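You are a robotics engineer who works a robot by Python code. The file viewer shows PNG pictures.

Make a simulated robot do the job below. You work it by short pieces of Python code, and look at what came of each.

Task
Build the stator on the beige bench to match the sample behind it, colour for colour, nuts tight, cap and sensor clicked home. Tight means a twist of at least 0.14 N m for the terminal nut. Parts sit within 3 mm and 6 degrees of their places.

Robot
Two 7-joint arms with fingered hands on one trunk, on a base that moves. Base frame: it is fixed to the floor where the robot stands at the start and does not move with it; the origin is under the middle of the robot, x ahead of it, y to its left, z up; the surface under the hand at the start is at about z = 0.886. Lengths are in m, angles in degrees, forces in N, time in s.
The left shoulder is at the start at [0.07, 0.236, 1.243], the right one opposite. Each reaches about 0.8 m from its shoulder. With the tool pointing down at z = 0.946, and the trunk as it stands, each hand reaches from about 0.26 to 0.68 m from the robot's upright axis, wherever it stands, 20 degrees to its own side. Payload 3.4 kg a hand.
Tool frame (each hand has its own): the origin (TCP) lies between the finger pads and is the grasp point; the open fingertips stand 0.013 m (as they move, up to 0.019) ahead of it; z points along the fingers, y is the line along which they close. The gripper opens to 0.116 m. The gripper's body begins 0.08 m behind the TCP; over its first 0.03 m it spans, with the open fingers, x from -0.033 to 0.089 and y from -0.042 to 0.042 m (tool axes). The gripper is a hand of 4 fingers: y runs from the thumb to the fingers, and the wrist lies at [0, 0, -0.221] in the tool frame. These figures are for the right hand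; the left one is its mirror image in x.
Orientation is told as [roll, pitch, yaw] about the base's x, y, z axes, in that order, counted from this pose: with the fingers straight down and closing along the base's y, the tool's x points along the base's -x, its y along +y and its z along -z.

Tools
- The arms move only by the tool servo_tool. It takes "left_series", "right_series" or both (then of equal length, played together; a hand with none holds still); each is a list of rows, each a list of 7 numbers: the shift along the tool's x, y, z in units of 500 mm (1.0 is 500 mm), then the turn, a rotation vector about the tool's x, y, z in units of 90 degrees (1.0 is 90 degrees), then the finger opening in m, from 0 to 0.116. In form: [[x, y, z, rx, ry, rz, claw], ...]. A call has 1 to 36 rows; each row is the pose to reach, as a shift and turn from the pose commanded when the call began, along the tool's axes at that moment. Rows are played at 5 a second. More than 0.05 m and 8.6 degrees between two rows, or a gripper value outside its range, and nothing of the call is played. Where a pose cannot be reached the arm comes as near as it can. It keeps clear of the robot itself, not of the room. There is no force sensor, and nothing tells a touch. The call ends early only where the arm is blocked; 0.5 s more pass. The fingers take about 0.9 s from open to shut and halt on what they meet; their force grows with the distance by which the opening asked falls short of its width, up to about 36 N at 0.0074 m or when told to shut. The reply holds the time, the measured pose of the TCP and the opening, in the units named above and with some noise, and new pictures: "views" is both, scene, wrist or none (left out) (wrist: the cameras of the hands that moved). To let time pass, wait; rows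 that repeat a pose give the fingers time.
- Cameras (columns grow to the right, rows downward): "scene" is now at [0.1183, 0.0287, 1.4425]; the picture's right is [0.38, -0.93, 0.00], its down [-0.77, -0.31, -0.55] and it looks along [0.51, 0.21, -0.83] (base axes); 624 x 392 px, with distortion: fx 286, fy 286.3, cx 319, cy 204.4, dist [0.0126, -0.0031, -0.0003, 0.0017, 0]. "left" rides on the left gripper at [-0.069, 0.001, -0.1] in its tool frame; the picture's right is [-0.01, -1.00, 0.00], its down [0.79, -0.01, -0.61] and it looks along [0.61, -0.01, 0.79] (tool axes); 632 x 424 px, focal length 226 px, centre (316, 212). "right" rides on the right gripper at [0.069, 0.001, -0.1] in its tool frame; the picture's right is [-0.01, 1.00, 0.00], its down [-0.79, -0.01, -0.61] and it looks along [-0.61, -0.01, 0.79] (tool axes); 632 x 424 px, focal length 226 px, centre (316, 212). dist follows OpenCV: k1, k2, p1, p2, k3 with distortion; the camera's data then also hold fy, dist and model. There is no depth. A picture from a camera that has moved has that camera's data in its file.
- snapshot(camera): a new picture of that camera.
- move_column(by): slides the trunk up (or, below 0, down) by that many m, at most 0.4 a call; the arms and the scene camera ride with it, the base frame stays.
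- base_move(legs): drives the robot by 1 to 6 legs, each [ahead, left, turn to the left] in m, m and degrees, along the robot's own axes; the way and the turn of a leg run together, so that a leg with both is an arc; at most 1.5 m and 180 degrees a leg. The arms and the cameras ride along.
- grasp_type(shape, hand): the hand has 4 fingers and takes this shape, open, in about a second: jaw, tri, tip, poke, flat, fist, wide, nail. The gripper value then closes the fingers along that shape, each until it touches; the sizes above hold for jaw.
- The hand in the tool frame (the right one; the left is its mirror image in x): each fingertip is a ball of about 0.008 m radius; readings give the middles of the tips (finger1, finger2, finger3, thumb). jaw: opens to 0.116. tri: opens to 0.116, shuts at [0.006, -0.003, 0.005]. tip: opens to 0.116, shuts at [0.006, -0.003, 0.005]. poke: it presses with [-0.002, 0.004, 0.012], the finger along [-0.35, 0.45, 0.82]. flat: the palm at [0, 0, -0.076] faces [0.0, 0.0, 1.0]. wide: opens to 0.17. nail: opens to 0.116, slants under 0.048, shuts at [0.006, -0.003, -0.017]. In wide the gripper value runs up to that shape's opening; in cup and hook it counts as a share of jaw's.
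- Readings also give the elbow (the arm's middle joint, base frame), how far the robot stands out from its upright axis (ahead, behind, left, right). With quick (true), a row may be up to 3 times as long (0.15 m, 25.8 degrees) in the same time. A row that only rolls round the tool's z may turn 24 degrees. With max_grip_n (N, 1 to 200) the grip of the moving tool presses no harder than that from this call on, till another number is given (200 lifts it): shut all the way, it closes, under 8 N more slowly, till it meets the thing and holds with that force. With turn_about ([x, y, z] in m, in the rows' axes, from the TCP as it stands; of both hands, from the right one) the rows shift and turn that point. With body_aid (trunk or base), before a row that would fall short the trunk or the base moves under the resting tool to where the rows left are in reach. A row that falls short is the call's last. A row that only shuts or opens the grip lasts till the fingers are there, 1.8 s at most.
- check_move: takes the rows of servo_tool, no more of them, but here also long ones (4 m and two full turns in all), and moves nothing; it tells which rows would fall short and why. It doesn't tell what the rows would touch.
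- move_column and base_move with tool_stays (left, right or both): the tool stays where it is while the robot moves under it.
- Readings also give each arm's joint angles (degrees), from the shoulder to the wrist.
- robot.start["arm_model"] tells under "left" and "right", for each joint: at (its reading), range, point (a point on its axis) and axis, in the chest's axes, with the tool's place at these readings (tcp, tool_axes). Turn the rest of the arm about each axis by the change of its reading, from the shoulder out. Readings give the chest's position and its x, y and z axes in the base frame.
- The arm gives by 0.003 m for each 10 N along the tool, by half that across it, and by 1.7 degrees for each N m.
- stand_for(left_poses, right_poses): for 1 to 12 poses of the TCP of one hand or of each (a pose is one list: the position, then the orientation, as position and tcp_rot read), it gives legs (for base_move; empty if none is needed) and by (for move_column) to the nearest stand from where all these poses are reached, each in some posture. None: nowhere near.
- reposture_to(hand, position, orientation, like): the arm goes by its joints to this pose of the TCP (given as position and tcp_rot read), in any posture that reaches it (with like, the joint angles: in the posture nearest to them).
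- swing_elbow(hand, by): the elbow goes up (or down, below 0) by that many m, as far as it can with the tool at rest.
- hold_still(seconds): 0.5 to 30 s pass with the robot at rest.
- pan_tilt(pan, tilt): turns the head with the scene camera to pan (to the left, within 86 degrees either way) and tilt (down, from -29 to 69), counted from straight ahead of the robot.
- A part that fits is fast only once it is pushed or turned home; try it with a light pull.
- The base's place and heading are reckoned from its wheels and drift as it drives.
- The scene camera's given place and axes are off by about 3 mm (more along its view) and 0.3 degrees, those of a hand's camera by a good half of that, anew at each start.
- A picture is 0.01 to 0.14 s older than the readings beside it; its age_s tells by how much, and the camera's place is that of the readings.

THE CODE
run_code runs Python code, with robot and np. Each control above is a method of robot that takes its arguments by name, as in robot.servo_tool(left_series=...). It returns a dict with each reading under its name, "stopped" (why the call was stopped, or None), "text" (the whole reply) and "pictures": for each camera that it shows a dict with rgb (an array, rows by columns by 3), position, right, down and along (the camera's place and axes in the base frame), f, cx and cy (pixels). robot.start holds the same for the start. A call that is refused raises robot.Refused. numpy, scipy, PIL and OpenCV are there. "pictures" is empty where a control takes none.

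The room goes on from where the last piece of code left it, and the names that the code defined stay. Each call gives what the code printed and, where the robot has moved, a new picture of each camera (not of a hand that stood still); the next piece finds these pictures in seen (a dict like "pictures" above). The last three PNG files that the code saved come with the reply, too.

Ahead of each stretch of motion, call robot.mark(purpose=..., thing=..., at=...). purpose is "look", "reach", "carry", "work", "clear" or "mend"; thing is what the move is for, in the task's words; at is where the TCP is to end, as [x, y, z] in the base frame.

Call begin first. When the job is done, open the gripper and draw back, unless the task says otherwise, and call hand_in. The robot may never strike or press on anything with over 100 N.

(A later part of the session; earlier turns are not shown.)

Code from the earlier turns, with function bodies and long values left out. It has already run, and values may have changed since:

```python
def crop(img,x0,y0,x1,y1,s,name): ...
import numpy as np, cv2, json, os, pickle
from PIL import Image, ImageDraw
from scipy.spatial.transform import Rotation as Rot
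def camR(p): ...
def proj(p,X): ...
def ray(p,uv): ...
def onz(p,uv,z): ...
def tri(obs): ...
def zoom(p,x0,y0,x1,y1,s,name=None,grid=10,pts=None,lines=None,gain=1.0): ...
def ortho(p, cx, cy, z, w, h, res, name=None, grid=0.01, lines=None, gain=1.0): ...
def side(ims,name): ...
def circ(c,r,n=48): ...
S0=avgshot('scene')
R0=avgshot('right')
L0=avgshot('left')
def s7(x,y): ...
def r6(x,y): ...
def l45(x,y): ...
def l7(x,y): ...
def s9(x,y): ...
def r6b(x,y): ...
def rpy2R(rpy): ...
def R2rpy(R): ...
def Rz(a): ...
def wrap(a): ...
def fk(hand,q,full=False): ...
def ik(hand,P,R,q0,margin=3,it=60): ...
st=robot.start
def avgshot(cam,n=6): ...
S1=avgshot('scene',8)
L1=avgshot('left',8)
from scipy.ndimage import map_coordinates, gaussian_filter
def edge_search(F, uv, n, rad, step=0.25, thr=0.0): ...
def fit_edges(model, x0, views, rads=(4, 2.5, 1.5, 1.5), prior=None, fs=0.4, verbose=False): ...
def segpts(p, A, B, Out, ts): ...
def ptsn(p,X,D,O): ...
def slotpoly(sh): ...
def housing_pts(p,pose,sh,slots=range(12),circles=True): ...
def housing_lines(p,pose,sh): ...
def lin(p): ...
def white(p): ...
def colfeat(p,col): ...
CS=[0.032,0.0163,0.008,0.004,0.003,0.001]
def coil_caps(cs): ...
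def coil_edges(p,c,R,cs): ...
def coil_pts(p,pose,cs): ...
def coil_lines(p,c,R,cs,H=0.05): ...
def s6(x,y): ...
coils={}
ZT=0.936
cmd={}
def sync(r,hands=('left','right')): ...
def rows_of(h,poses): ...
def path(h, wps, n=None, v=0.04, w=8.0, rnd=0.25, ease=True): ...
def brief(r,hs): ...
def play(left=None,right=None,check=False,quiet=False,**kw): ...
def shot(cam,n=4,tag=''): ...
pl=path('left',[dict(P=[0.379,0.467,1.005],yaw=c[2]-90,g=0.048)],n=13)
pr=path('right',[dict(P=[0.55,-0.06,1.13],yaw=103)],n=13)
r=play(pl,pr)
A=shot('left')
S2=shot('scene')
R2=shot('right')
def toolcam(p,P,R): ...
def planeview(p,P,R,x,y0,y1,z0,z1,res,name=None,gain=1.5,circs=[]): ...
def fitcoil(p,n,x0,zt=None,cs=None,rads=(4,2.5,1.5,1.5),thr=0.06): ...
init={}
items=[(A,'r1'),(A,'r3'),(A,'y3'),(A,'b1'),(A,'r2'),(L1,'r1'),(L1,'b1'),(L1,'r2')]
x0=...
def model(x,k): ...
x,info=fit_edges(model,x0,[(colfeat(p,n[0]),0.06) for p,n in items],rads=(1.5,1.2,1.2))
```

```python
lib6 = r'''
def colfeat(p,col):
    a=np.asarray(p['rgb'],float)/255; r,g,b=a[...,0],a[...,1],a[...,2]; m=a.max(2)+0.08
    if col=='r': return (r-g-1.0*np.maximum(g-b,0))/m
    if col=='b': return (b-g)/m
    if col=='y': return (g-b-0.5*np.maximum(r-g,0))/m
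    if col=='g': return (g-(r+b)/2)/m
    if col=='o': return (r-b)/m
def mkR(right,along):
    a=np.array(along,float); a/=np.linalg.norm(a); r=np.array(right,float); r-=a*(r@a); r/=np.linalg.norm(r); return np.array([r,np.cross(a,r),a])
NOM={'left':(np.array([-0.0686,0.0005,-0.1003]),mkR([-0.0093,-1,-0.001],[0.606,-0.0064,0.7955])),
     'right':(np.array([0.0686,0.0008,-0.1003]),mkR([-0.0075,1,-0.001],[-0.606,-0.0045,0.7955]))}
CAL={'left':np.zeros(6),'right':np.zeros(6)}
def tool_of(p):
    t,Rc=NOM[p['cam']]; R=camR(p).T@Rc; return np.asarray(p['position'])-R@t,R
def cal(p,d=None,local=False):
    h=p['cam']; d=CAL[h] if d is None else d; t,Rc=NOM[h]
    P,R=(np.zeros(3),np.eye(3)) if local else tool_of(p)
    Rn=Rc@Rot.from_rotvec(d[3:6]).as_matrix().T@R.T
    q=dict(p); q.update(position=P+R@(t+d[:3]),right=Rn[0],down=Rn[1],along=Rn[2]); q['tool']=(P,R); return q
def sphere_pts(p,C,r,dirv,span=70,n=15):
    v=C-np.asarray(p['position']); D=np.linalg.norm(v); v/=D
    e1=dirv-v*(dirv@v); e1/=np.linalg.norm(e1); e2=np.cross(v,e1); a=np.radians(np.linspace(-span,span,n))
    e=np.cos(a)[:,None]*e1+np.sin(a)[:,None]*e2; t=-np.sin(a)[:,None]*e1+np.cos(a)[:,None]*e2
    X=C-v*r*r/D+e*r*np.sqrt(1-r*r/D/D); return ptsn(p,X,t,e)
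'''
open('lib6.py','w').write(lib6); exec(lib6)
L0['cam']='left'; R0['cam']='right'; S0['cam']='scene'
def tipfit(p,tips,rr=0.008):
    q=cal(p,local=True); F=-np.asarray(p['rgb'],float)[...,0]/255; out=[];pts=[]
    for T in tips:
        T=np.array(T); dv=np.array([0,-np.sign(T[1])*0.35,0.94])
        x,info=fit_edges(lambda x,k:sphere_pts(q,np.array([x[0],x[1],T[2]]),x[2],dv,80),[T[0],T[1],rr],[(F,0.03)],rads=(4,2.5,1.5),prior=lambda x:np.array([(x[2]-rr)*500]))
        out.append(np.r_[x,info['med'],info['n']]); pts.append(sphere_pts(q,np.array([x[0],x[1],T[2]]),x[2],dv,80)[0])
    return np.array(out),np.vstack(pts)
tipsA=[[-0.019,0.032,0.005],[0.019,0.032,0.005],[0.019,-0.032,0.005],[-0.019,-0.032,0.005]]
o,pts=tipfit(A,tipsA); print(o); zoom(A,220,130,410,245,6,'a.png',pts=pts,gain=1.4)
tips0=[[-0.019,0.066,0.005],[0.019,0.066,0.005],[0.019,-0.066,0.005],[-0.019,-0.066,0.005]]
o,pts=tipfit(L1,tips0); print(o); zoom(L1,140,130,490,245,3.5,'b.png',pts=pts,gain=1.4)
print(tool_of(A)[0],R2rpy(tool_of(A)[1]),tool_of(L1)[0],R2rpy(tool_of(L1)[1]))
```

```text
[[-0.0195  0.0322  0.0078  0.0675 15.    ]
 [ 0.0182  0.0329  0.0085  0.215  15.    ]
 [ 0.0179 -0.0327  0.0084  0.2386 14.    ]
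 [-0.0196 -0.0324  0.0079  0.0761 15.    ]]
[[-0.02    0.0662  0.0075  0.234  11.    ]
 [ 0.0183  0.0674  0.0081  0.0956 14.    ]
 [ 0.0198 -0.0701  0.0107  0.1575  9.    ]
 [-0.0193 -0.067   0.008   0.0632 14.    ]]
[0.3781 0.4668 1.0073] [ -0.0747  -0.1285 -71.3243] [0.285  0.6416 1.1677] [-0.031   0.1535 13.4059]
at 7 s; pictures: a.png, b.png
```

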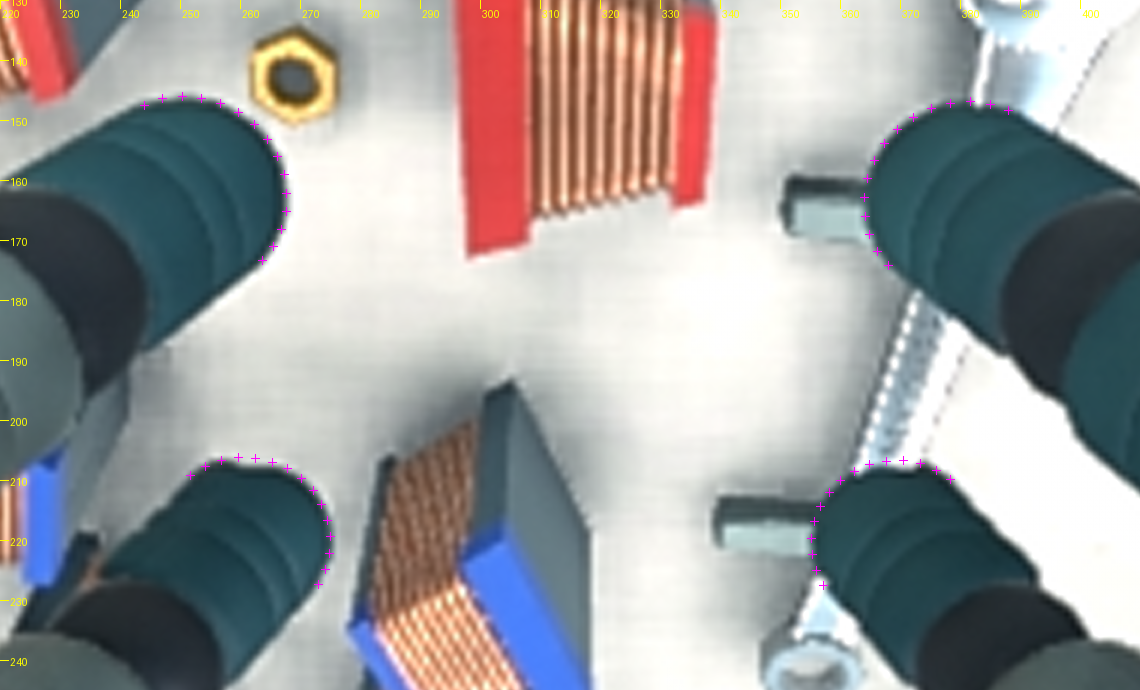

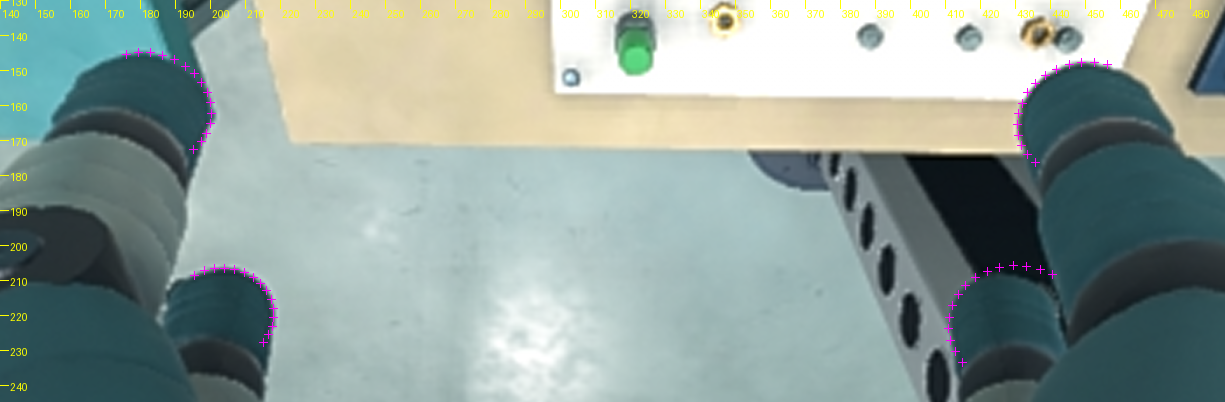

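```python
lib7 = r'''
PIN=np.array([-0.0195,0.0,0.005])
def resync(p):
    h=p['cam']; P,R=tool_of(p); rp=R2rpy(R); rp[2]=cmd[h]['rpy'][2]+wrap(rp[2]-cmd[h]['rpy'][2])
    d=P-cmd[h]['P']; dr=rp-cmd[h]['rpy']; cmd[h]['P']=P; cmd[h]['rpy']=rp
    print('resync',np.round(d*1000,1),np.round(dr,2))
def tcp_for(X,rpy,off=None): return np.asarray(X)-rpy2R(rpy)@(PIN if off is None else off)
def hold(h,g,n=1): return [(cmd[h]['P'].copy(),cmd[h]['rpy'].copy(),g)]*n
def after(ps,g,n=1): return ps+[(ps[-1][0],ps[-1][1],g)]*n
'''
open('lib7.py','w').write(lib7); exec(lib7)
CS=[0.0325,0.0163,0.0085,0.004,0.004,0.001]
x,info=fitcoil(A,'r1',np.array([0.3766,0.466,18.7])); print(x,info['med'])
coils['r1']=x
resync(A)
rp=[0,0,x[2]-90]; G=tcp_for([x[0],x[1],ZT-0.008],rp); print(G)
robot.mark(purpose='reach',thing='red coil',at=G.tolist())
pl=path('left',[dict(P=G+[0,0,0.03],rpy=rp,g=0.042,v=0.025),dict(P=G,v=0.015)])
r=play(pl)
B0=shot('left')
r=play(hold('left',0.024,2),max_grip_n=15); print(r['text'])
B=shot('left')
side([zoom(B0,230,90,400,250,4,gain=1.3),zoom(B,230,90,400,250,4,gain=1.3)],'a.png')
```

```text
[ 0.377   0.4651 18.6903] 0.3472989673019114
resync [-0.9 -0.2  2.3] [-0.07 -0.13 -0.  ]
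[0.3707 0.4836 0.933 ]
left t 8.9 pos [0.3699, 0.483, 0.9293] rot [0.0, 0.3, -71.3] gap 0.0419 | cmd [0.3707 0.4836 0.933 ] [  0.    0.  -71.3] q [-48.9, 135.7, 24.6, 127.6, 95.1, -47.4, 69.9] chestz 1.2425  
left t 10.8 pos [0.3703, 0.4815, 0.9313] rot [0.1, 0.2, -71.4] gap 0.0228 | cmd [0.3707 0.4836 0.933 ] [  0.    0.  -71.3] q [-48.8, 135.5, 24.6, 127.7, 95.2, -47.5, 69.7] chestz 1.2425  
clock: 10.8
left_position: [0.3703, 0.4815, 0.9313]
left_tcp_rot: [0.1, 0.2, -71.4]
left_finger_gap: 0.0228
left_shape: tip
left_fingertips: [[-0.0193, 0.0205, 0.005], [0.0188, 0.0217, 0.0064], [0.0188, -0.0238, 0.0059], [-0.0191, -0.0201, 0.005]]
left_joint angles: [-48.8, 135.5, 24.6, 127.7, 95.2, -47.5, 69.7]
left_elbow: [0.2011, 0.6395, 1.3551]
right_position: [0.549, -0.0606, 1.1305]
right_tcp_rot: [0.1, -0.1, 103.2]
right_finger_gap: 0.116
right_shape: jaw
right_fingertips: [[0.0194, 0.0659, 0.0051], [-0.0194, 0.0658, 0.0052], [-0.019, -0.0657, 0.0052], [0.019, -0.0653, 0.0052]]
right_joint angles: [133.7, 74.0, -118.9, 111.5, -74.6, 98.3, 35.9]
right_elbow: [0.3304, -0.2689, 1.2982]
left joints allow a turn about the tool's z of: [240.0, -100.0]
trunk travel left (down, up): [-0.75, 0.19]
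robot x, y, heading: [0.0691, 0.1792, 13.7]
stands out: [0.489, 0.263, 0.494, 0.562]
chest position: [0.0689, 0.174, 1.2425]
chest axes: [[0.9728, 0.2317, -0.0024], [-0.2317, 0.9728, 0.0005], [0.0025, 0.0001, 1.0]]
head pan, tilt: [22.0, 56.3]
at 11 s; pictures: scene, left, a.png
```

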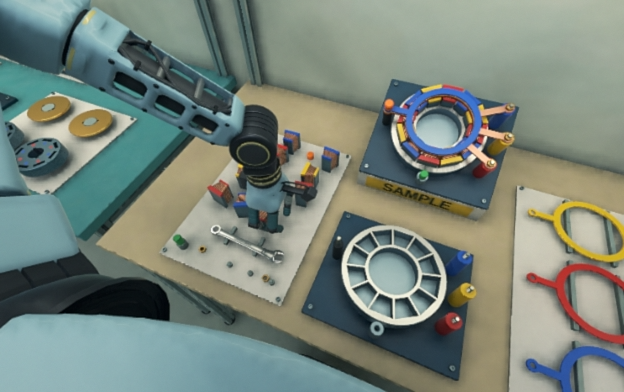

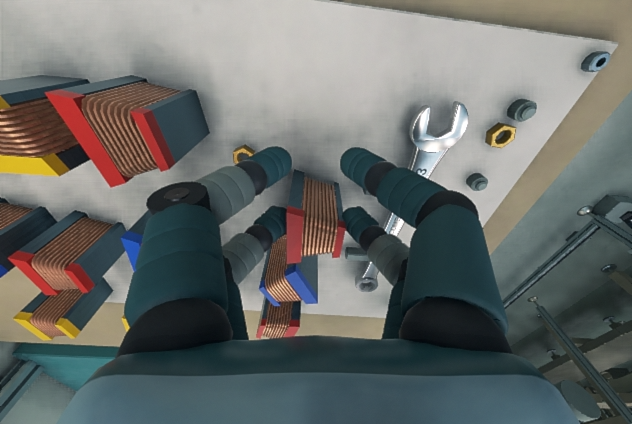

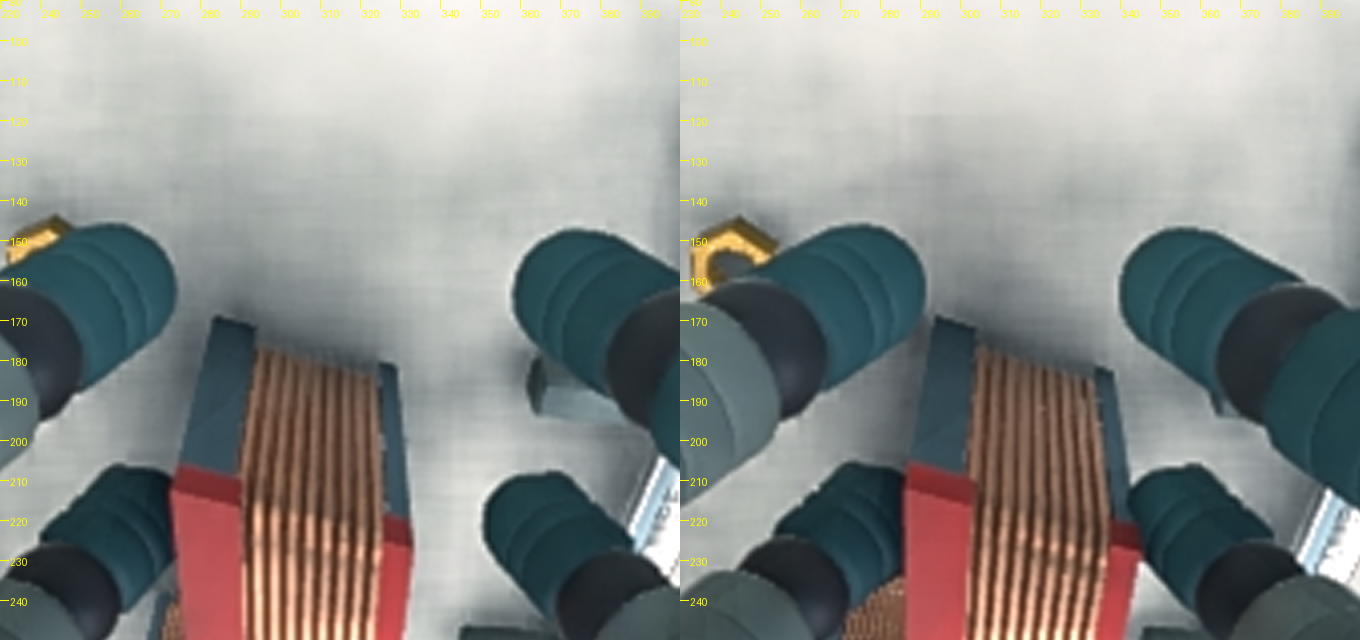

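```python
S3=shot('scene')
print(tool_of(B0)[0],R2rpy(tool_of(B0)[1]),B0['position'],B0['along'])
L=lambda p:sum([coil_lines(p,np.r_[c[:2],ZT],Rz(c[2]),CS) for c in coils.values()],[])
zoom(B0,0,0,632,424,2,'a.png',grid=50,lines=L(B0))
side([zoom(S1,225,170,325,260,7),zoom(S3,225,170,325,260,7,lines=L(S3))],'b.png')
```

```text
[0.3699 0.4827 0.9308] [  0.1669   0.2903 -71.3946] [0.3921 0.4173 1.0308] [-0.1985  0.5768 -0.7924]
at 11 s; pictures: a.png, b.png
```

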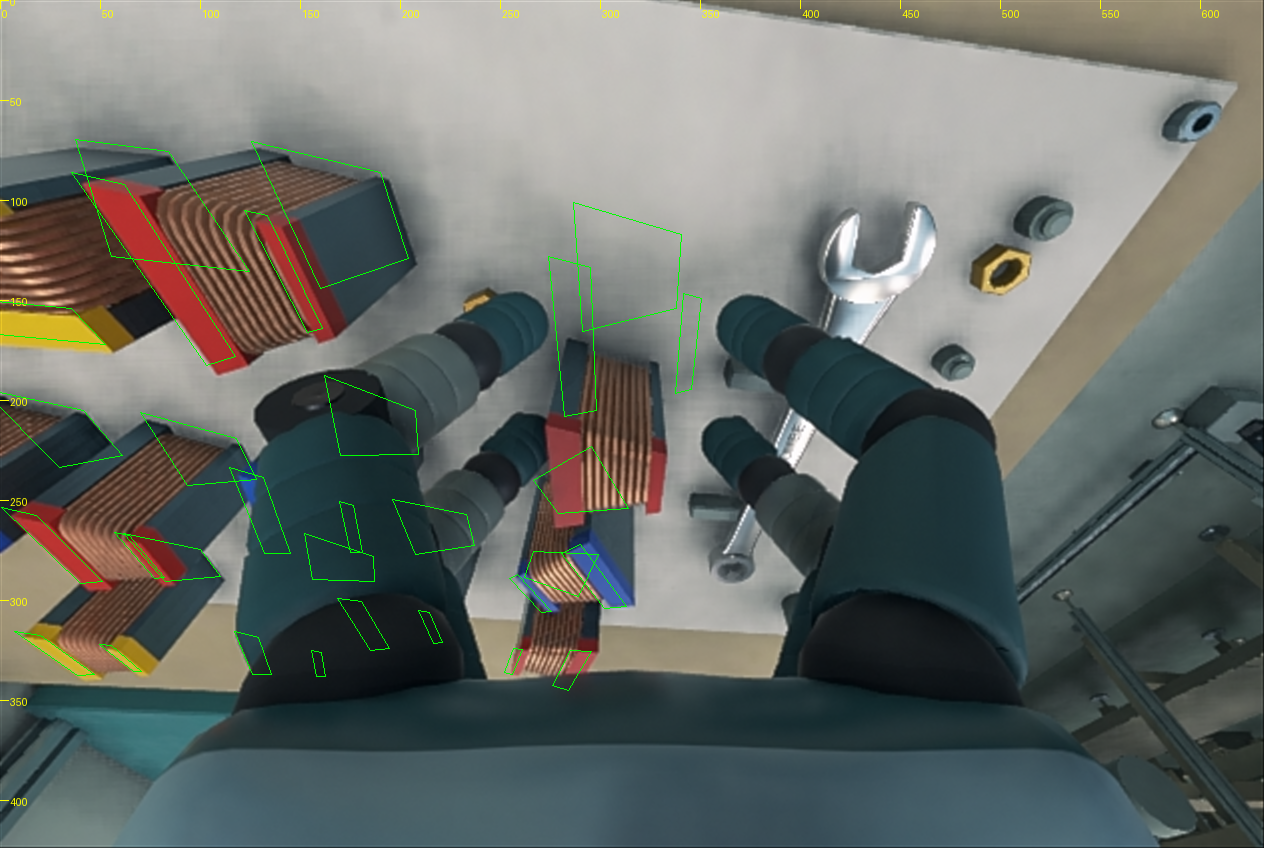

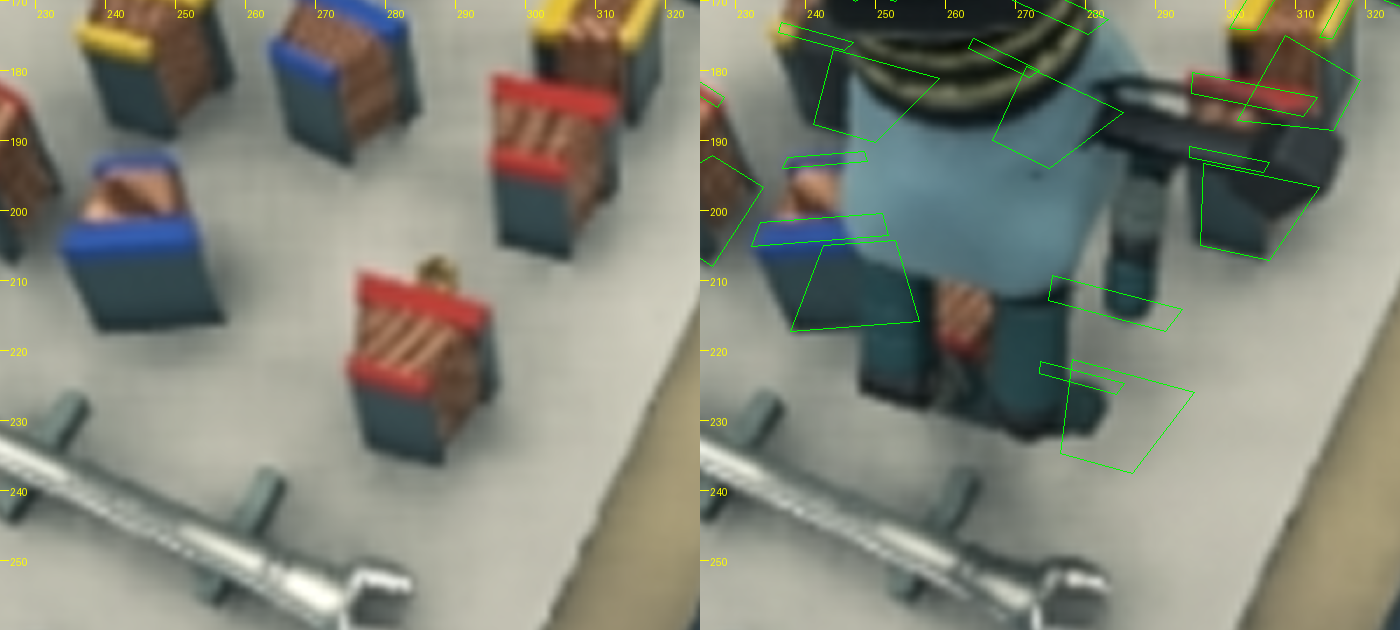

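```python
lib8 = r'''
CH=0.05
def coil_dark(p,c,R,cs,H=None):
    H=CH if H is None else H
    cam=R.T@(np.asarray(p['position'])-c); s=np.sign(cam[1]); X=[];D=[];O=[]
    o,i=coil_caps(cs)
    for q,k in ((o,0),(i,1)):
        a,b=(q[0],q[1]) if s<0 else (q[3],q[2])   # a: inner x, b: outer x on the near side
        for t in np.linspace(0.25,0.75,5 if k==0 else 3):
            X.append(a+(b-a)*t-[0,0,H]); D.append(b-a); O.append([0,s,0])
        e=b if k==0 else a; sg=1 if k==0 else -1
        if sg*(cam[0]-e[0])<0:
            for t in np.linspace(0.45,0.95,8): X.append(e-[0,0,H*t]); D.append([0,0,1]); O.append([sg,0,0])
        else:
            e2=e*[1,-1,1]
            for t in np.linspace(0.05,0.6,8): X.append(e+(e2-e)*t-[0,0,H]); D.append([0,1,0]); O.append([sg,0,0])
    return ptsn(p,np.array(X)@R.T+c,np.array(D,float)@R.T,np.array(O,float)@R.T)
def coil_wire(p,c,R,cs,H=None):
    H=CH if H is None else H; out=[]
    for q in coil_caps(cs):
        q5=np.vstack([q,q[:1]]); out.append(proj(p,q5@R.T+c)); out.append(proj(p,(q5-[0,0,H])@R.T+c))
        for a in q: out.append(proj(p,np.array([a,a-[0,0,H]])@R.T+c))
    return out
def lum(p): return np.asarray(p['rgb'],float).mean(2)/255
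def Rof(x): return Rot.from_euler('xy',x[4:6],degrees=True).as_matrix()
def fit6(p,col,x0,cs=None,rads=(4,2.5,1.5,1.5),dark=True,wz=300,wt=0.3):
    cs=CS if cs is None else cs; x0=np.array(x0,float)
    def model(x,k):
        R=Rz(x[3])@Rof(x)
        return ptsn(p,*coil_edges(p,x[:3],R,cs)) if k==0 else coil_dark(p,x[:3],R,cs)
    V=[(colfeat(p,col),0.12)]+([(-lum(p),0.08)] if dark else [])
    return fit_edges(model,x0,V,rads=rads,prior=lambda x:(x-x0)*[20,20,wz,0.02,wt,wt])
'''
open('lib8.py','w').write(lib8); exec(lib8)
for p,x0 in ((B0,[0.370,0.504,0.936,18.7,0,0]),(B,[0.365,0.503,0.936,18.7,0,0])):
    x,info=fit6(p,'r',x0,rads=(8,5,3,1.5,1.5)); print(x,info['n'],info['med'],info['sd'])
    P,R=tool_of(p); print('in tool',R.T@(x[:3]-P))
    p['fit']=x
side([zoom(p,255,155,365,275,6,gain=1.3,lines=coil_wire(p,p['fit'][:3],Rz(p['fit'][3])@Rof(p['fit']),CS)) for p in (B0,B)],'a.png')
x,info=fit6(A,'r',[0.3766,0.466,0.936,18.7,0,0]); print(x,info['n'],info['med'],info['sd'])
```

```text
[ 0.3693  0.5058  0.9387 16.9843  2.3846  0.1293] [52, 21] 0.15984779735447882 [0.0001 0.0002 0.0002 0.2317 0.149  0.1297]
in tool [ 0.022   0.0069 -0.0077]
[ 0.3632  0.5033  0.94   14.9633  2.5347  0.2598] [52, 17] 0.14711908340247754 [0.0001 0.0002 0.0002 0.2085 0.1298 0.1354]
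in tool [ 0.0225  0.0006 -0.0075]
[ 0.3774  0.4642  0.9396 18.7377  0.7146  0.0396] [52, 24] 0.10255647891567743 [0.     0.0001 0.0002 0.1189 0.1022 0.0803]
at 11 s; pictures: a.png
```

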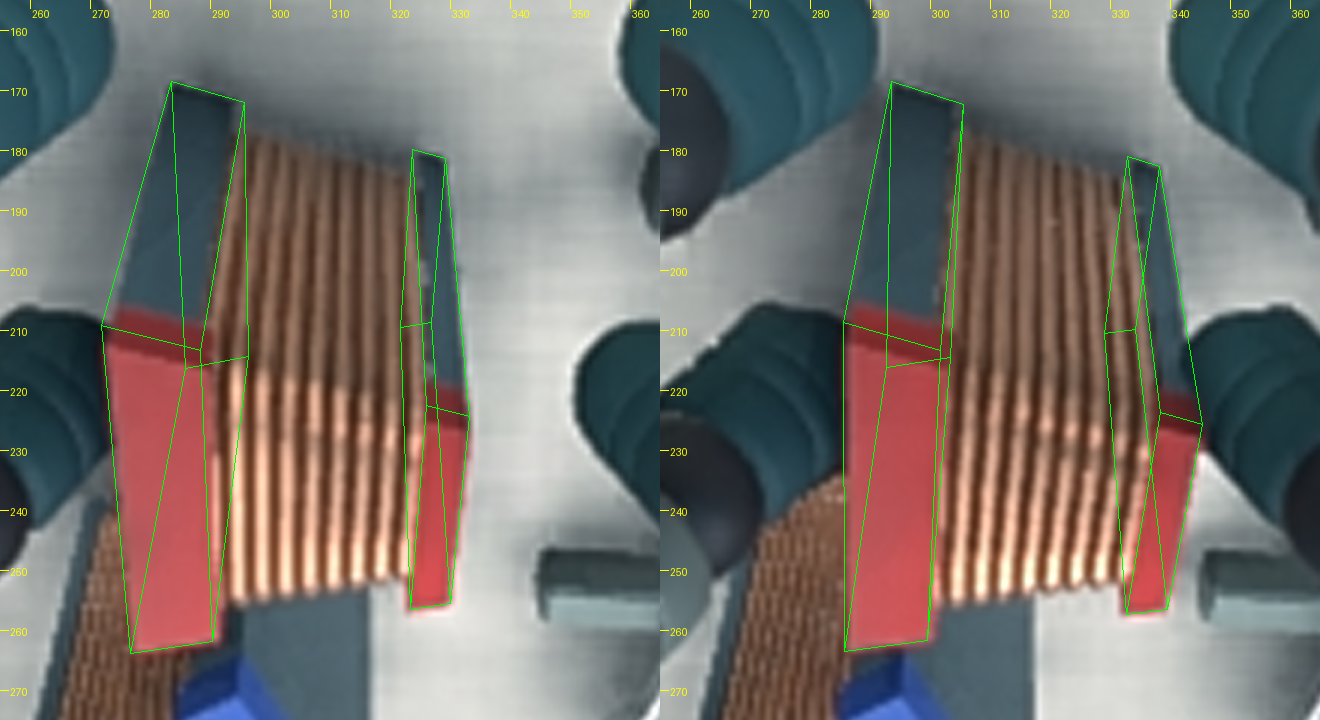

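```python
lib9 = r'''
def ycc(p):
    a=np.asarray(p['rgb'],float)/255; Y=a@[0.299,0.587,0.114]
    return np.stack([Y,0.35*(a[...,0]-Y),0.35*(a[...,2]-Y)],-1)
_es1=edge_search if '_es1' not in globals() else _es1
def edge_search(F,uv,n,rad,step=0.25,thr=0.0):
    if F.ndim==2: return _es1(F,uv,n,rad,step,thr)
    t=np.arange(-rad-1.25,rad+1.25+1e-6,step); tg=np.stack([-n[:,1],n[:,0]],1); k=3; g=0
    for c in range(F.shape[2]):
        v=0
        for s in (-0.7,0,0.7):
            q=uv[:,None,:]+t[None,:,None]*n[:,None,:]+s*tg[:,None,:]
            v=v+map_coordinates(F[...,c],[q[...,1],q[...,0]],order=1,mode='nearest')/3
        g=g+gaussian_filter(v[:,:-2*k]-v[:,2*k:],(0,1.0),mode='nearest')**2
    g=np.sqrt(g); tt=t[k:-k]
    pk=np.zeros_like(g,bool); pk[:,1:-1]=(g[:,1:-1]>=g[:,:-2])&(g[:,1:-1]>g[:,2:])
    gw=np.where(pk,np.sqrt(g)*np.exp(-0.5*(tt/rad)**2)[None],0)
    i=np.clip(gw.argmax(1),1,g.shape[1]-2); r=np.arange(len(i))
    a,b,c=g[r,i-1],g[r,i],g[r,i+1]; den=np.minimum(a-2*b+c,-1e-9); d=np.clip(0.5*(a-c)/den,-1,1)
    H,W=F.shape[:2]; ok=(uv[:,0]>2)&(uv[:,0]<W-3)&(uv[:,1]>2)&(uv[:,1]<H-3)&(b>thr)&pk[r,i]
    return tt[i]+d*step,b,ok
def prism_hit(cam,X,q,z0,z1,eps=2e-4):
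    # does the segment X->cam pass through the convex prism?
    d=cam-X; t0=np.zeros(len(X)); t1=np.ones(len(X)); pl=[(np.array([0,0,1.]),z1),(np.array([0,0,-1.]),-z0)]
    for i in range(len(q)):
        e=q[(i+1)%len(q)]-q[i]; n=np.array([e[1],-e[0],0]); n/=np.linalg.norm(n); pl.append((n,n@q[i]))
    for n,o in pl:
        a=X@n-(o-eps); b=d@n; b=np.where(np.abs(b)<1e-12,1e-12,b); t=-a/b
        t1=np.where(b>0,np.minimum(t1,t),t1); t0=np.where(b<0,np.maximum(t0,t),t0)
    return t0<t1
def coil_all(cs):
    H=cs[6] if len(cs)>6 else CH; X=[];D=[];K=[]
    for k,q in enumerate(coil_caps(cs)):
        for i in range(4):
            a,b=q[i],q[(i+1)%4]; wind=(k==0 and i==3) or (k==1 and i==1)
            ts=np.linspace(0.1,0.9,12) if i in(1,3) else (np.linspace(0.25,0.75,5) if k==0 else np.array([0.4,0.5,0.6]))
            for t in ts:
                X.append(a+(b-a)*t); D.append(b-a); K.append(1 if wind else 0)
                if not wind: X.append(a+(b-a)*t-[0,0,H]); D.append(b-a); K.append(2)
            if (k==0 and i in(1,2)) or (k==1 and i in(0,3)):
                for t in np.linspace(0.2,0.93,12): X.append(a-[0,0,H*t]); D.append([0,0,1.]); K.append(3)
    return np.array(X),np.array(D,float),np.array(K)
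def coil_hit(p,X,c,R,cs):
    H=cs[6] if len(cs)>6 else CH; cam=R.T@(np.asarray(p['position'])-c); Xl=(X-c)@R; o,i=coil_caps(cs)
    w=np.array([i[1]+[0,.0012,0],o[0]+[0,.0012,0],o[3]-[0,.0012,0],i[2]-[0,.0012,0]])
    return prism_hit(cam,Xl,o,-H,0)|prism_hit(cam,Xl,i,-H,0)|prism_hit(cam,Xl,w,-H+.001,-.001)
def finger_hit(p,X,pad=0.0015):
    if 'tool' not in p or 'read' not in p: return np.zeros(len(X),bool)
    P,R=p['tool']; cam=R.T@(np.asarray(p['position'])-P); Xl=(X-P)@R; d=Xl-cam; Ln=np.linalg.norm(d,axis=1); d/=Ln[:,None]; hit=np.zeros(len(X),bool)
    for T in p['read'][p['cam']+'_fingertips']:
        T=np.array(T); s=np.sign(T[1]); T[0]=np.sign(T[0])*0.019; K=np.array([T[0],s*(0.034+0.5*abs(T[1])),-0.045]); B=np.array([T[0],s*0.024,-0.09])
        for a,b,r0,r1 in ((T,K,0.008,0.0115),(K,B,0.013,0.013)):
            for t in np.linspace(0,1,12):
                C=a+(b-a)*t-cam; al=d@C; hit|=(al<Ln)&(C@C-al**2<(r0+(r1-r0)*t+pad)**2)
    hit|=proj(p,X)[:,1]>(332 if p['cam']=='left' else 318)
    return hit
def coil_vis(p,c,R,cs,others=(),wind=False):
    X,D,K=coil_all(cs); Xw=X@R.T+c; v=~coil_hit(p,Xw,c,R,cs)&~finger_hit(p,Xw)
    for c2,R2 in others: v&=~coil_hit(p,Xw,c2,R2,cs)
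    if not wind: v&=K!=1
    return v
def coil_fine(p,c,R,cs,v):
    X,D,K=coil_all(cs); Xw=X[v]@R.T+c; uv=proj(p,Xw); Dw=D[v]@R.T; t=proj(p,Xw+1e-4*Dw/np.linalg.norm(Dw,axis=1)[:,None])-uv
    n=np.stack([t[:,1],-t[:,0]],1); return uv,n/(np.linalg.norm(n,axis=1)[:,None]+1e-12)
'''
open('lib9.py','w').write(lib9); exec(lib9)
# shape + top height from coils seen in several left-hand pictures
Ac,B0c,Bc,L1c=[cal(p) for p in (A,B0,B,L1)]
objs={'r1a':[0.3766,0.4658,18.7],'r1b':[0.3688,0.5075,17.0],'r1c':[0.3628,0.505,15.0],'r3':[0.4614,0.4803,21.2],'b1':[0.3647,0.5654,-139.5],'r3b':[0.4614,0.4803,21.2],'b1b':[0.3647,0.5654,-139.5],'y3':[0.5148,0.4965,103.5]}
items=[(Ac,'r1a'),(B0c,'r1b'),(Bc,'r1c'),(Ac,'r3'),(B0c,'r3'),(Ac,'b1'),(B0c,'b1'),(Ac,'y3')]
names=['r1a','r1b','r1c','r3','b1','y3']
x=np.r_[[0.032,0.0163,0.008,0.004,0.05,0.936],np.ravel([objs[n] for n in names])]
def unpack(x,n):
    i=names.index(n); c=x[6+3*i:9+3*i]; return np.array([c[0],c[1],x[5]]),Rz(c[2]),[x[0],x[1],x[2],x[3],0.003,0.001,x[4]]
for it in range(2):
    vis=[coil_vis(p,*unpack(x,n),others=[unpack(x,m)[:2] for m in names if m!=n and (m[:2]!='r1' or (m,id(p)) in (('r1b',id(B0c)),('r1a',id(Ac))) and n[:2]!='r1')]) for p,n in items]
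    xx=x.copy()
    x,info=fit_edges(lambda x,k:coil_fine(items[k][0],*unpack(x,items[k][1]),vis[k]),x,[(ycc(p),0.04) for p,n in items],rads=(2.5,1.5,1.2,1.2) if it==0 else (1.2,1.0),prior=lambda x:np.r_[(x[2:4]-[0.008,0.004])*1000])
    print(x[:6]*1000,info['n'],info['med'],info['sd'][:6]*1000); print(x[6:].reshape(-1,3))
side([zoom(p,*b,6,gain=1.3,pts=coil_fine(p,*unpack(x,n),vis[k])[0]) for k,(p,n),b in ((0,items[0],(275,95,360,215)),(2,items[2],(270,155,355,275)))],'a.png')
side([zoom(p,*b,5,gain=1.3,pts=coil_fine(p,*unpack(x,n),vis[k])[0]) for k,(p,n),b in ((3,items[3],(160,75,255,195)),(4,items[4],(35,70,215,190)))],'b.png')
```

```text
[ 33.1691  16.6446   8.       4.      50.346  936.271 ] [65, 70, 64, 81, 84, 95, 63, 86] 0.16730556372065022 [0.0435 0.0256 0.251  0.251  0.1051 0.1213]
[[   0.3768    0.4658   18.663 ]
 [   0.3682    0.5093   16.7188]
 [   0.3616    0.5077   15.1084]
 [   0.4614    0.4796   21.2431]
 [   0.3647    0.5644 -140.1687]
 [   0.5156    0.4957  104.4134]]
[ 33.1748  16.6492   8.       3.9999  50.3659 936.2371] [65, 70, 63, 81, 84, 88, 62, 86] 0.16379813877000843 [0.0425 0.0251 0.2457 0.2457 0.1036 0.1196]
[[   0.3767    0.4658   18.6629]
 [   0.3682    0.5093   16.7251]
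 [   0.3615    0.5078   15.0951]
 [   0.4614    0.4796   21.2382]
 [   0.3647    0.5644 -140.1685]
 [   0.5156    0.4957  104.4168]]
at 11 s; pictures: a.png, b.png
```

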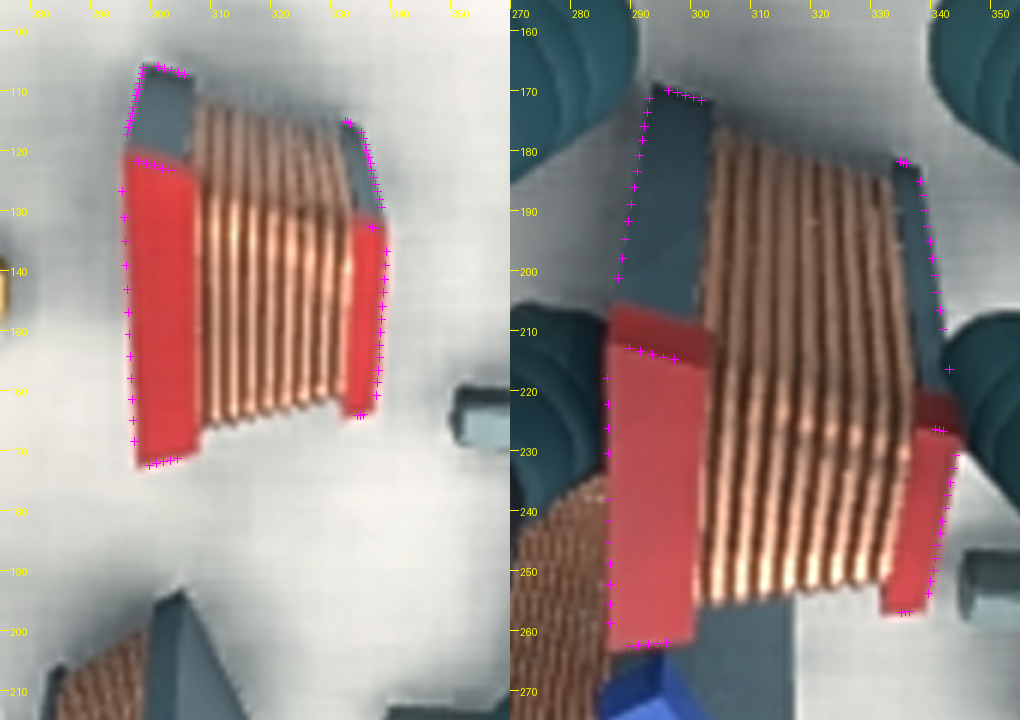

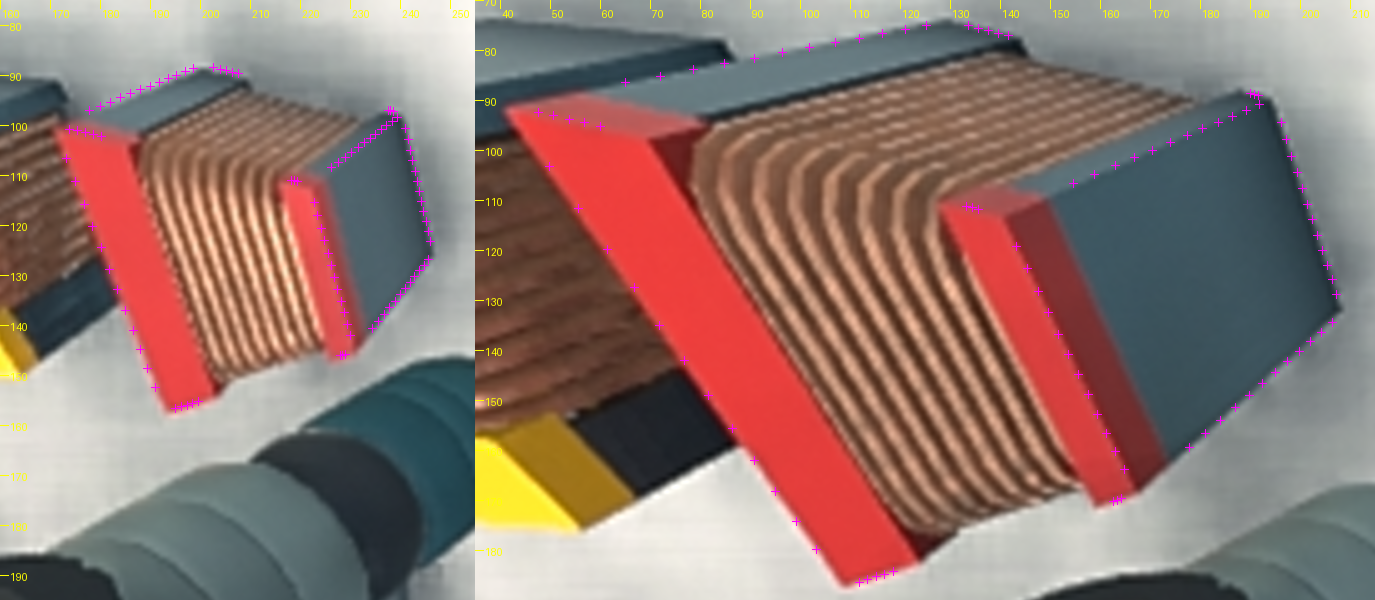

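```python
CS=[0.033,0.01655,0.0088,0.0042,0.005,0.001,0.050]; ZT=0.9362
lib10 = r'''
def fitfine(p,x0,free=(0,1,3),others=(),rads=(2.5,1.5,1.2,1.0),cs=None,W=(20,20,100,0.02,0.1,0.1)):
    cs=CS if cs is None else cs; x0=np.array(x0,float); free=list(free); F=ycc(p); W=np.array(W)
    def full(y): x=x0.copy(); x[free]=y; return x
    def pose(y): x=full(y); return x[:3],Rz(x[3])@Rof(x)
    y=x0[free]
    for rr in (rads[:2],rads[2:]):
        v=coil_vis(p,*pose(y),cs,others=others)
        y,info=fit_edges(lambda y,k:coil_fine(p,*pose(y),cs,v),y,[(F,0.035)],rads=rr,prior=lambda y:(y-x0[free])*W[free])
    info['pts']=coil_fine(p,*pose(y),cs,v)[0]
    return full(y),info
def findcoil(p,col,x0,rng=0.006,st=0.001,dyaw=(-4,0,4),zt=None):
    # coarse search by colour, then the fine fit
    zt=ZT if zt is None else zt; F=gaussian_filter(colfeat(p,col),0.8); F=np.clip(F,0,0.45); o,i=coil_caps(CS); In=[];Out=[]
    for q in (o,i):
        for a in np.linspace(0.08,0.92,9):
            e0=q[0]+(q[3]-q[0])*a; e1=q[1]+(q[2]-q[1])*a
            In+= [e0+(e1-e0)*b for b in ((0.2,0.5,0.8) if q is o else (0.5,))]
        for s in (0,1):
            m=(q[0]+q[1])/2 if s==0 else (q[2]+q[3])/2
            Out+=[m+[0,(2*s-1)*d,0] for d in (0.004,0.005,0.006)]*2
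    for a in np.linspace(-1,1,7): Out+=[[0.0205,0.017*a,0],[-0.0205,0.010*a,0],[0.003,0.014*a,0],[-0.008,0.011*a,0]]
    In=np.array(In);Out=np.array(Out); g=np.arange(-rng,rng+1e-9,st); G=np.stack(np.meshgrid(g,g),-1).reshape(-1,2); best=None
    for dy in dyaw:
        R=Rz(x0[2]+dy); C=np.c_[G+np.array(x0[:2]),np.full(len(G),zt)]; sc=0
        for Q,w in ((In,1),(Out,-0.7)):
            uv=proj(p,(C[:,None]+(Q@R.T)[None]).reshape(-1,3)); sc=sc+w*map_coordinates(F,[uv[:,1],uv[:,0]],order=1).reshape(len(G),-1).mean(1)
        k=sc.argmax()
        if best is None or sc[k]>best[0]: best=(sc[k],C[k],x0[2]+dy)
    return np.r_[best[1],best[2],0,0],best[0]
def meascoil(p,n,x0=None,others=None,**kw):
    x0=coils[n] if x0 is None else x0
    if others is None: others=[(np.r_[c[:2],ZT],Rz(c[2])) for m,c in coils.items() if m!=n]
    x,sc=findcoil(p,n[0],x0,**kw)
    xr,_=fit_edges(lambda y,k:coil_pts(p,[y[0],y[1],x[2],y[2]],CS),x[[0,1,3]],[(colfeat(p,n[0]),0.12)],rads=(3,2),prior=lambda y:(y-x[[0,1,3]])*[300,300,0.1])
    x[[0,1,3]]=xr
    x,info=fitfine(p,x,others=others); info['sc']=sc
    return x,info
TOT={'left':np.zeros(6),'right':np.zeros(6)}
def resync(p,rot=True):
    h=p['cam']; P,R=tool_of(p); rp=R2rpy(R); rp[2]=cmd[h]['rpy'][2]+wrap(rp[2]-cmd[h]['rpy'][2])
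    d=P-cmd[h]['P']; dr=(rp-cmd[h]['rpy'])*rot; cmd[h]['P']=P; cmd[h]['rpy']=cmd[h]['rpy']+dr; TOT[h]=TOT[h]+np.r_[d*1000,dr]
    print('resync',np.round(d*1000,1),np.round(dr,2),'total',np.round(TOT[h],2))
def intool(p,x):
    P,R=p['tool']; return R.T@(x[:3]-P), R.T@Rz(x[3])@Rof(x)
'''
open('lib10.py','w').write(lib10); exec(lib10)
TOT['left']=np.array([-0.9,-0.2,2.3,-0.07,-0.13,0])
coils.update(r1=np.array([0.3615,0.5078,15.1]),r3=np.array([0.4614,0.4796,21.2]),b1=np.array([0.3647,0.5644,-140.0]),y3=np.array([0.5156,0.4957,104.4]),r2=np.array([0.357,0.632,-179.6]))
x,info=meascoil(Bc,'r1'); print(x,info['n'],info['med'],info['sc'])
resync(B)
FAR=np.array([0.0187,0,0.005])
rp=[0,0,x[3]-90]; G=tcp_for([x[0],x[1],ZT-0.008],rp,FAR); print(G)
robot.mark(purpose='mend',thing='red coil',at=G.tolist())
pl=hold('left',0.042,1)
cmd_g=cmd['left']['g']; cmd['left']['g']=0.042; pl+=path('left',[dict(P=G,rpy=rp,n=2)]); cmd['left']['g']=cmd_g
r=play(pl)
B0=cal(shot('left'))
x,info=meascoil(B0,'r1'); print(x,info['n'],info['med'],info['sc'],intool(B0,x)[0]); print(tool_of(B0)[0],R2rpy(tool_of(B0)[1]))
zoom(B0,230,120,400,280,5,'a.png',gain=1.3,pts=info['pts'])
```

```text
[ 0.3615  0.5076  0.9362 15.5436  0.      0.    ] [64] 0.3086618334855461 0.42251563648454277
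resync [-0.9 -1.7 -0.5] [ 0.11  0.22 -0.07] total [-1.84 -1.89  1.76  0.04  0.09 -0.07]
[0.3665 0.4896 0.9332]
left t 12.7 pos [0.3676, 0.4903, 0.9307] rot [0.0, 0.1, -74.3] gap 0.0411 | cmd [0.3665 0.4896 0.9332] [  0.    0.  -74.5] q [-47.7, 133.6, 23.2, 127.9, 95.0, -47.9, 65.1] chestz 1.2425  
[ 0.3622  0.5077  0.9362 14.5682  0.      0.    ] [69] 0.09127085262676143 0.4254273737260657 [ 0.0177 -0.     -0.0044]
[0.367  0.4907 0.9318] [  0.1354   0.224  -74.391 ]
at 13 s; pictures: scene, left, a.png
```

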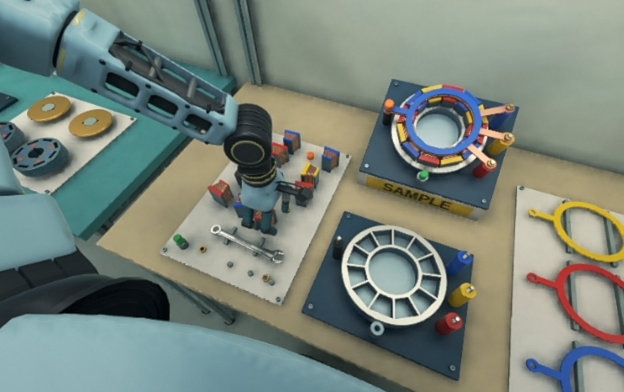

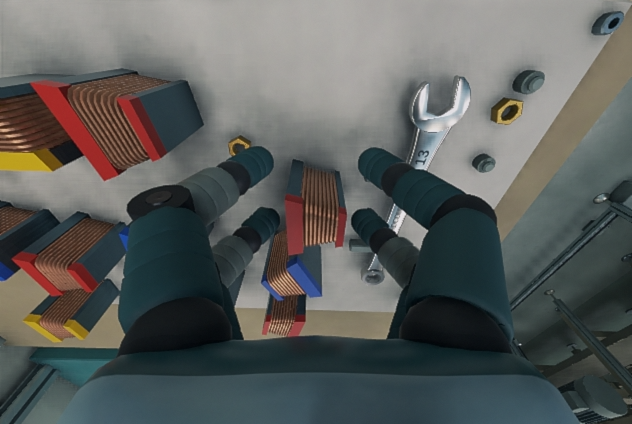

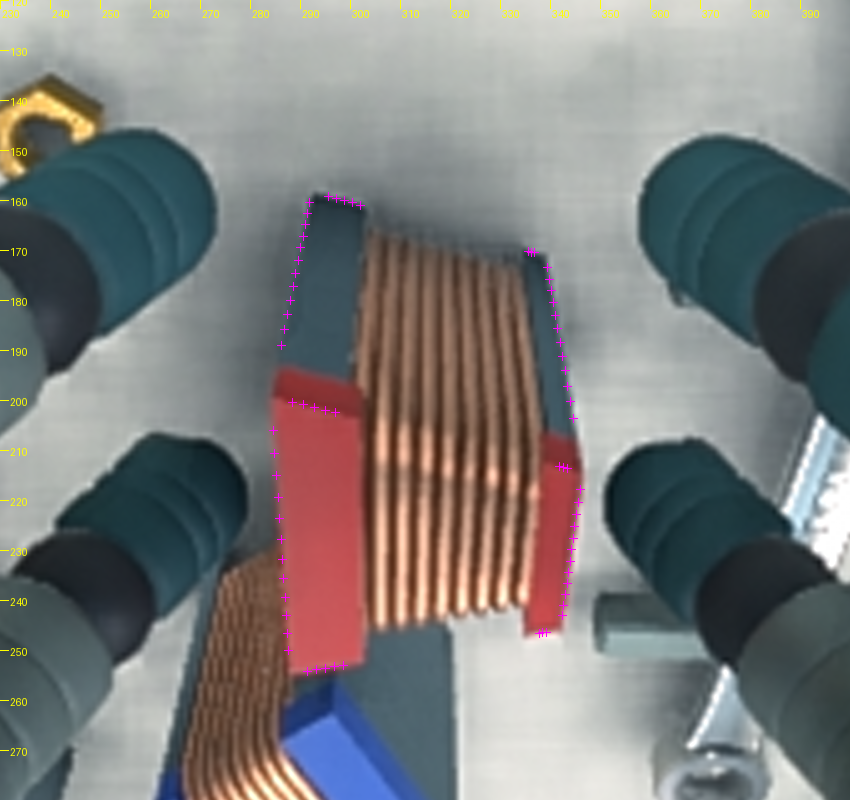

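```python
HP=np.array([0.4178,0.2283,0.920,12.95]); HS=[0.052,0.0858,0.0028,0.0465,0.0975]
def slotc(k,hp=None):
    hp=HP if hp is None else hp; a=hp[3]+30*k; rm=(HS[0]+HS[1])/2
    return np.array([hp[0]+rm*np.cos(np.radians(a)),hp[1]+rm*np.sin(np.radians(a)),hp[2]]),a
r=play(hold('left',0.024,1),max_grip_n=20)
B=cal(shot('left')); x,info=fitfine(B,x,free=range(6),others=[(np.r_[coils['b1'][:2],ZT],Rz(coils['b1'][2]))]); print(x,info['med'],intool(B,x)[0],r['left_fingertips'])
off=intool(B,x)[0]; P0=cmd['left']['P'].copy()
sc_,a=slotc(9); rp=[0,0,wrap(a)-90-(x[3]-90-R2rpy(B['tool'][1])[2])]; print(rp)
G=tcp_for(sc_+[0,0,0.058],rp,off)
robot.mark(purpose='carry',thing='red coil',at=(G-[0,0,0.034]).tolist())
y0=cmd['left']['rpy'][2]
pl=path('left',[dict(dP=[0,0,0.06],v=0.022),dict(P=[P0[0]+0.008,P0[1]-0.04,1.025],yaw=y0-10),dict(P=[G[0]-0.004,G[1]+0.02,1.025],yaw=rp[2]+6),dict(P=G+[0,0,0.025],rpy=rp,v=0.025),dict(P=G,v=0.015)])
print(len(pl),play(pl,check=True))
r=play(pl)
C=cal(shot('left')); print(tool_of(C)[0],R2rpy(tool_of(C)[1]),r['left_fingertips'])
zoom(C,0,0,632,424,2,'a.png',grid=50,lines=housing_lines(C,HP,HS))
```

```text
left t 14.2 pos [0.3673, 0.4904, 0.9311] rot [0.0, 0.2, -74.3] gap 0.0222 | cmd [0.3665 0.4896 0.9332] [  0.    0.  -74.5] q [-47.6, 133.6, 23.2, 127.9, 95.0, -48.0, 65.0] chestz 1.2426  
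[ 0.3619  0.5063  0.9377 14.4257 -0.4425 -0.5511] 0.11900761217400091 [ 0.0164 -0.0003 -0.0054] [[-0.0192, 0.0169, 0.0036], [0.019, 0.0229, 0.0054], [0.0196, -0.0221, 0.005], [-0.0192, -0.0186, 0.0046]]
[0, 0, np.float64(-165.8534078509365)]
18 left hand would fall short: row 10, 11, 12, 13, 14, 15, 16, 17, 18 (row 10: joint 1, 2 at its end (1 is at the shoulder); short by 0.03 m and 8.0 degrees; another posture of the arm reaches the last pose; with body_aid the robot looks for a place from which the rows are in reach)
left fingertips at the last pose, as now bent (base frame): [[0.405, 0.137, 0.968], [0.443, 0.14, 0.967], [0.432, 0.185, 0.966], [0.396, 0.172, 0.967]]
left t 16.8 pos [0.3925, 0.3283, 1.0235] rot [0.1, 0.0, -118.6] gap 0.0227 | cmd [0.4174 0.1569 0.9726] [   0.     0.  -165.9] q [-65.9, 146.8, 68.3, 124.2, 102.4, -72.4, 43.3] chestz 1.2421  
[0.3909 0.3282 1.0247] [   0.2515    0.0482 -118.7138] [[-0.0188, 0.0186, 0.0051], [0.0192, 0.0203, 0.0038], [0.0192, -0.019, 0.005], [-0.0193, -0.0197, 0.0051]]
at 17 s; pictures: scene, left, a.png
```

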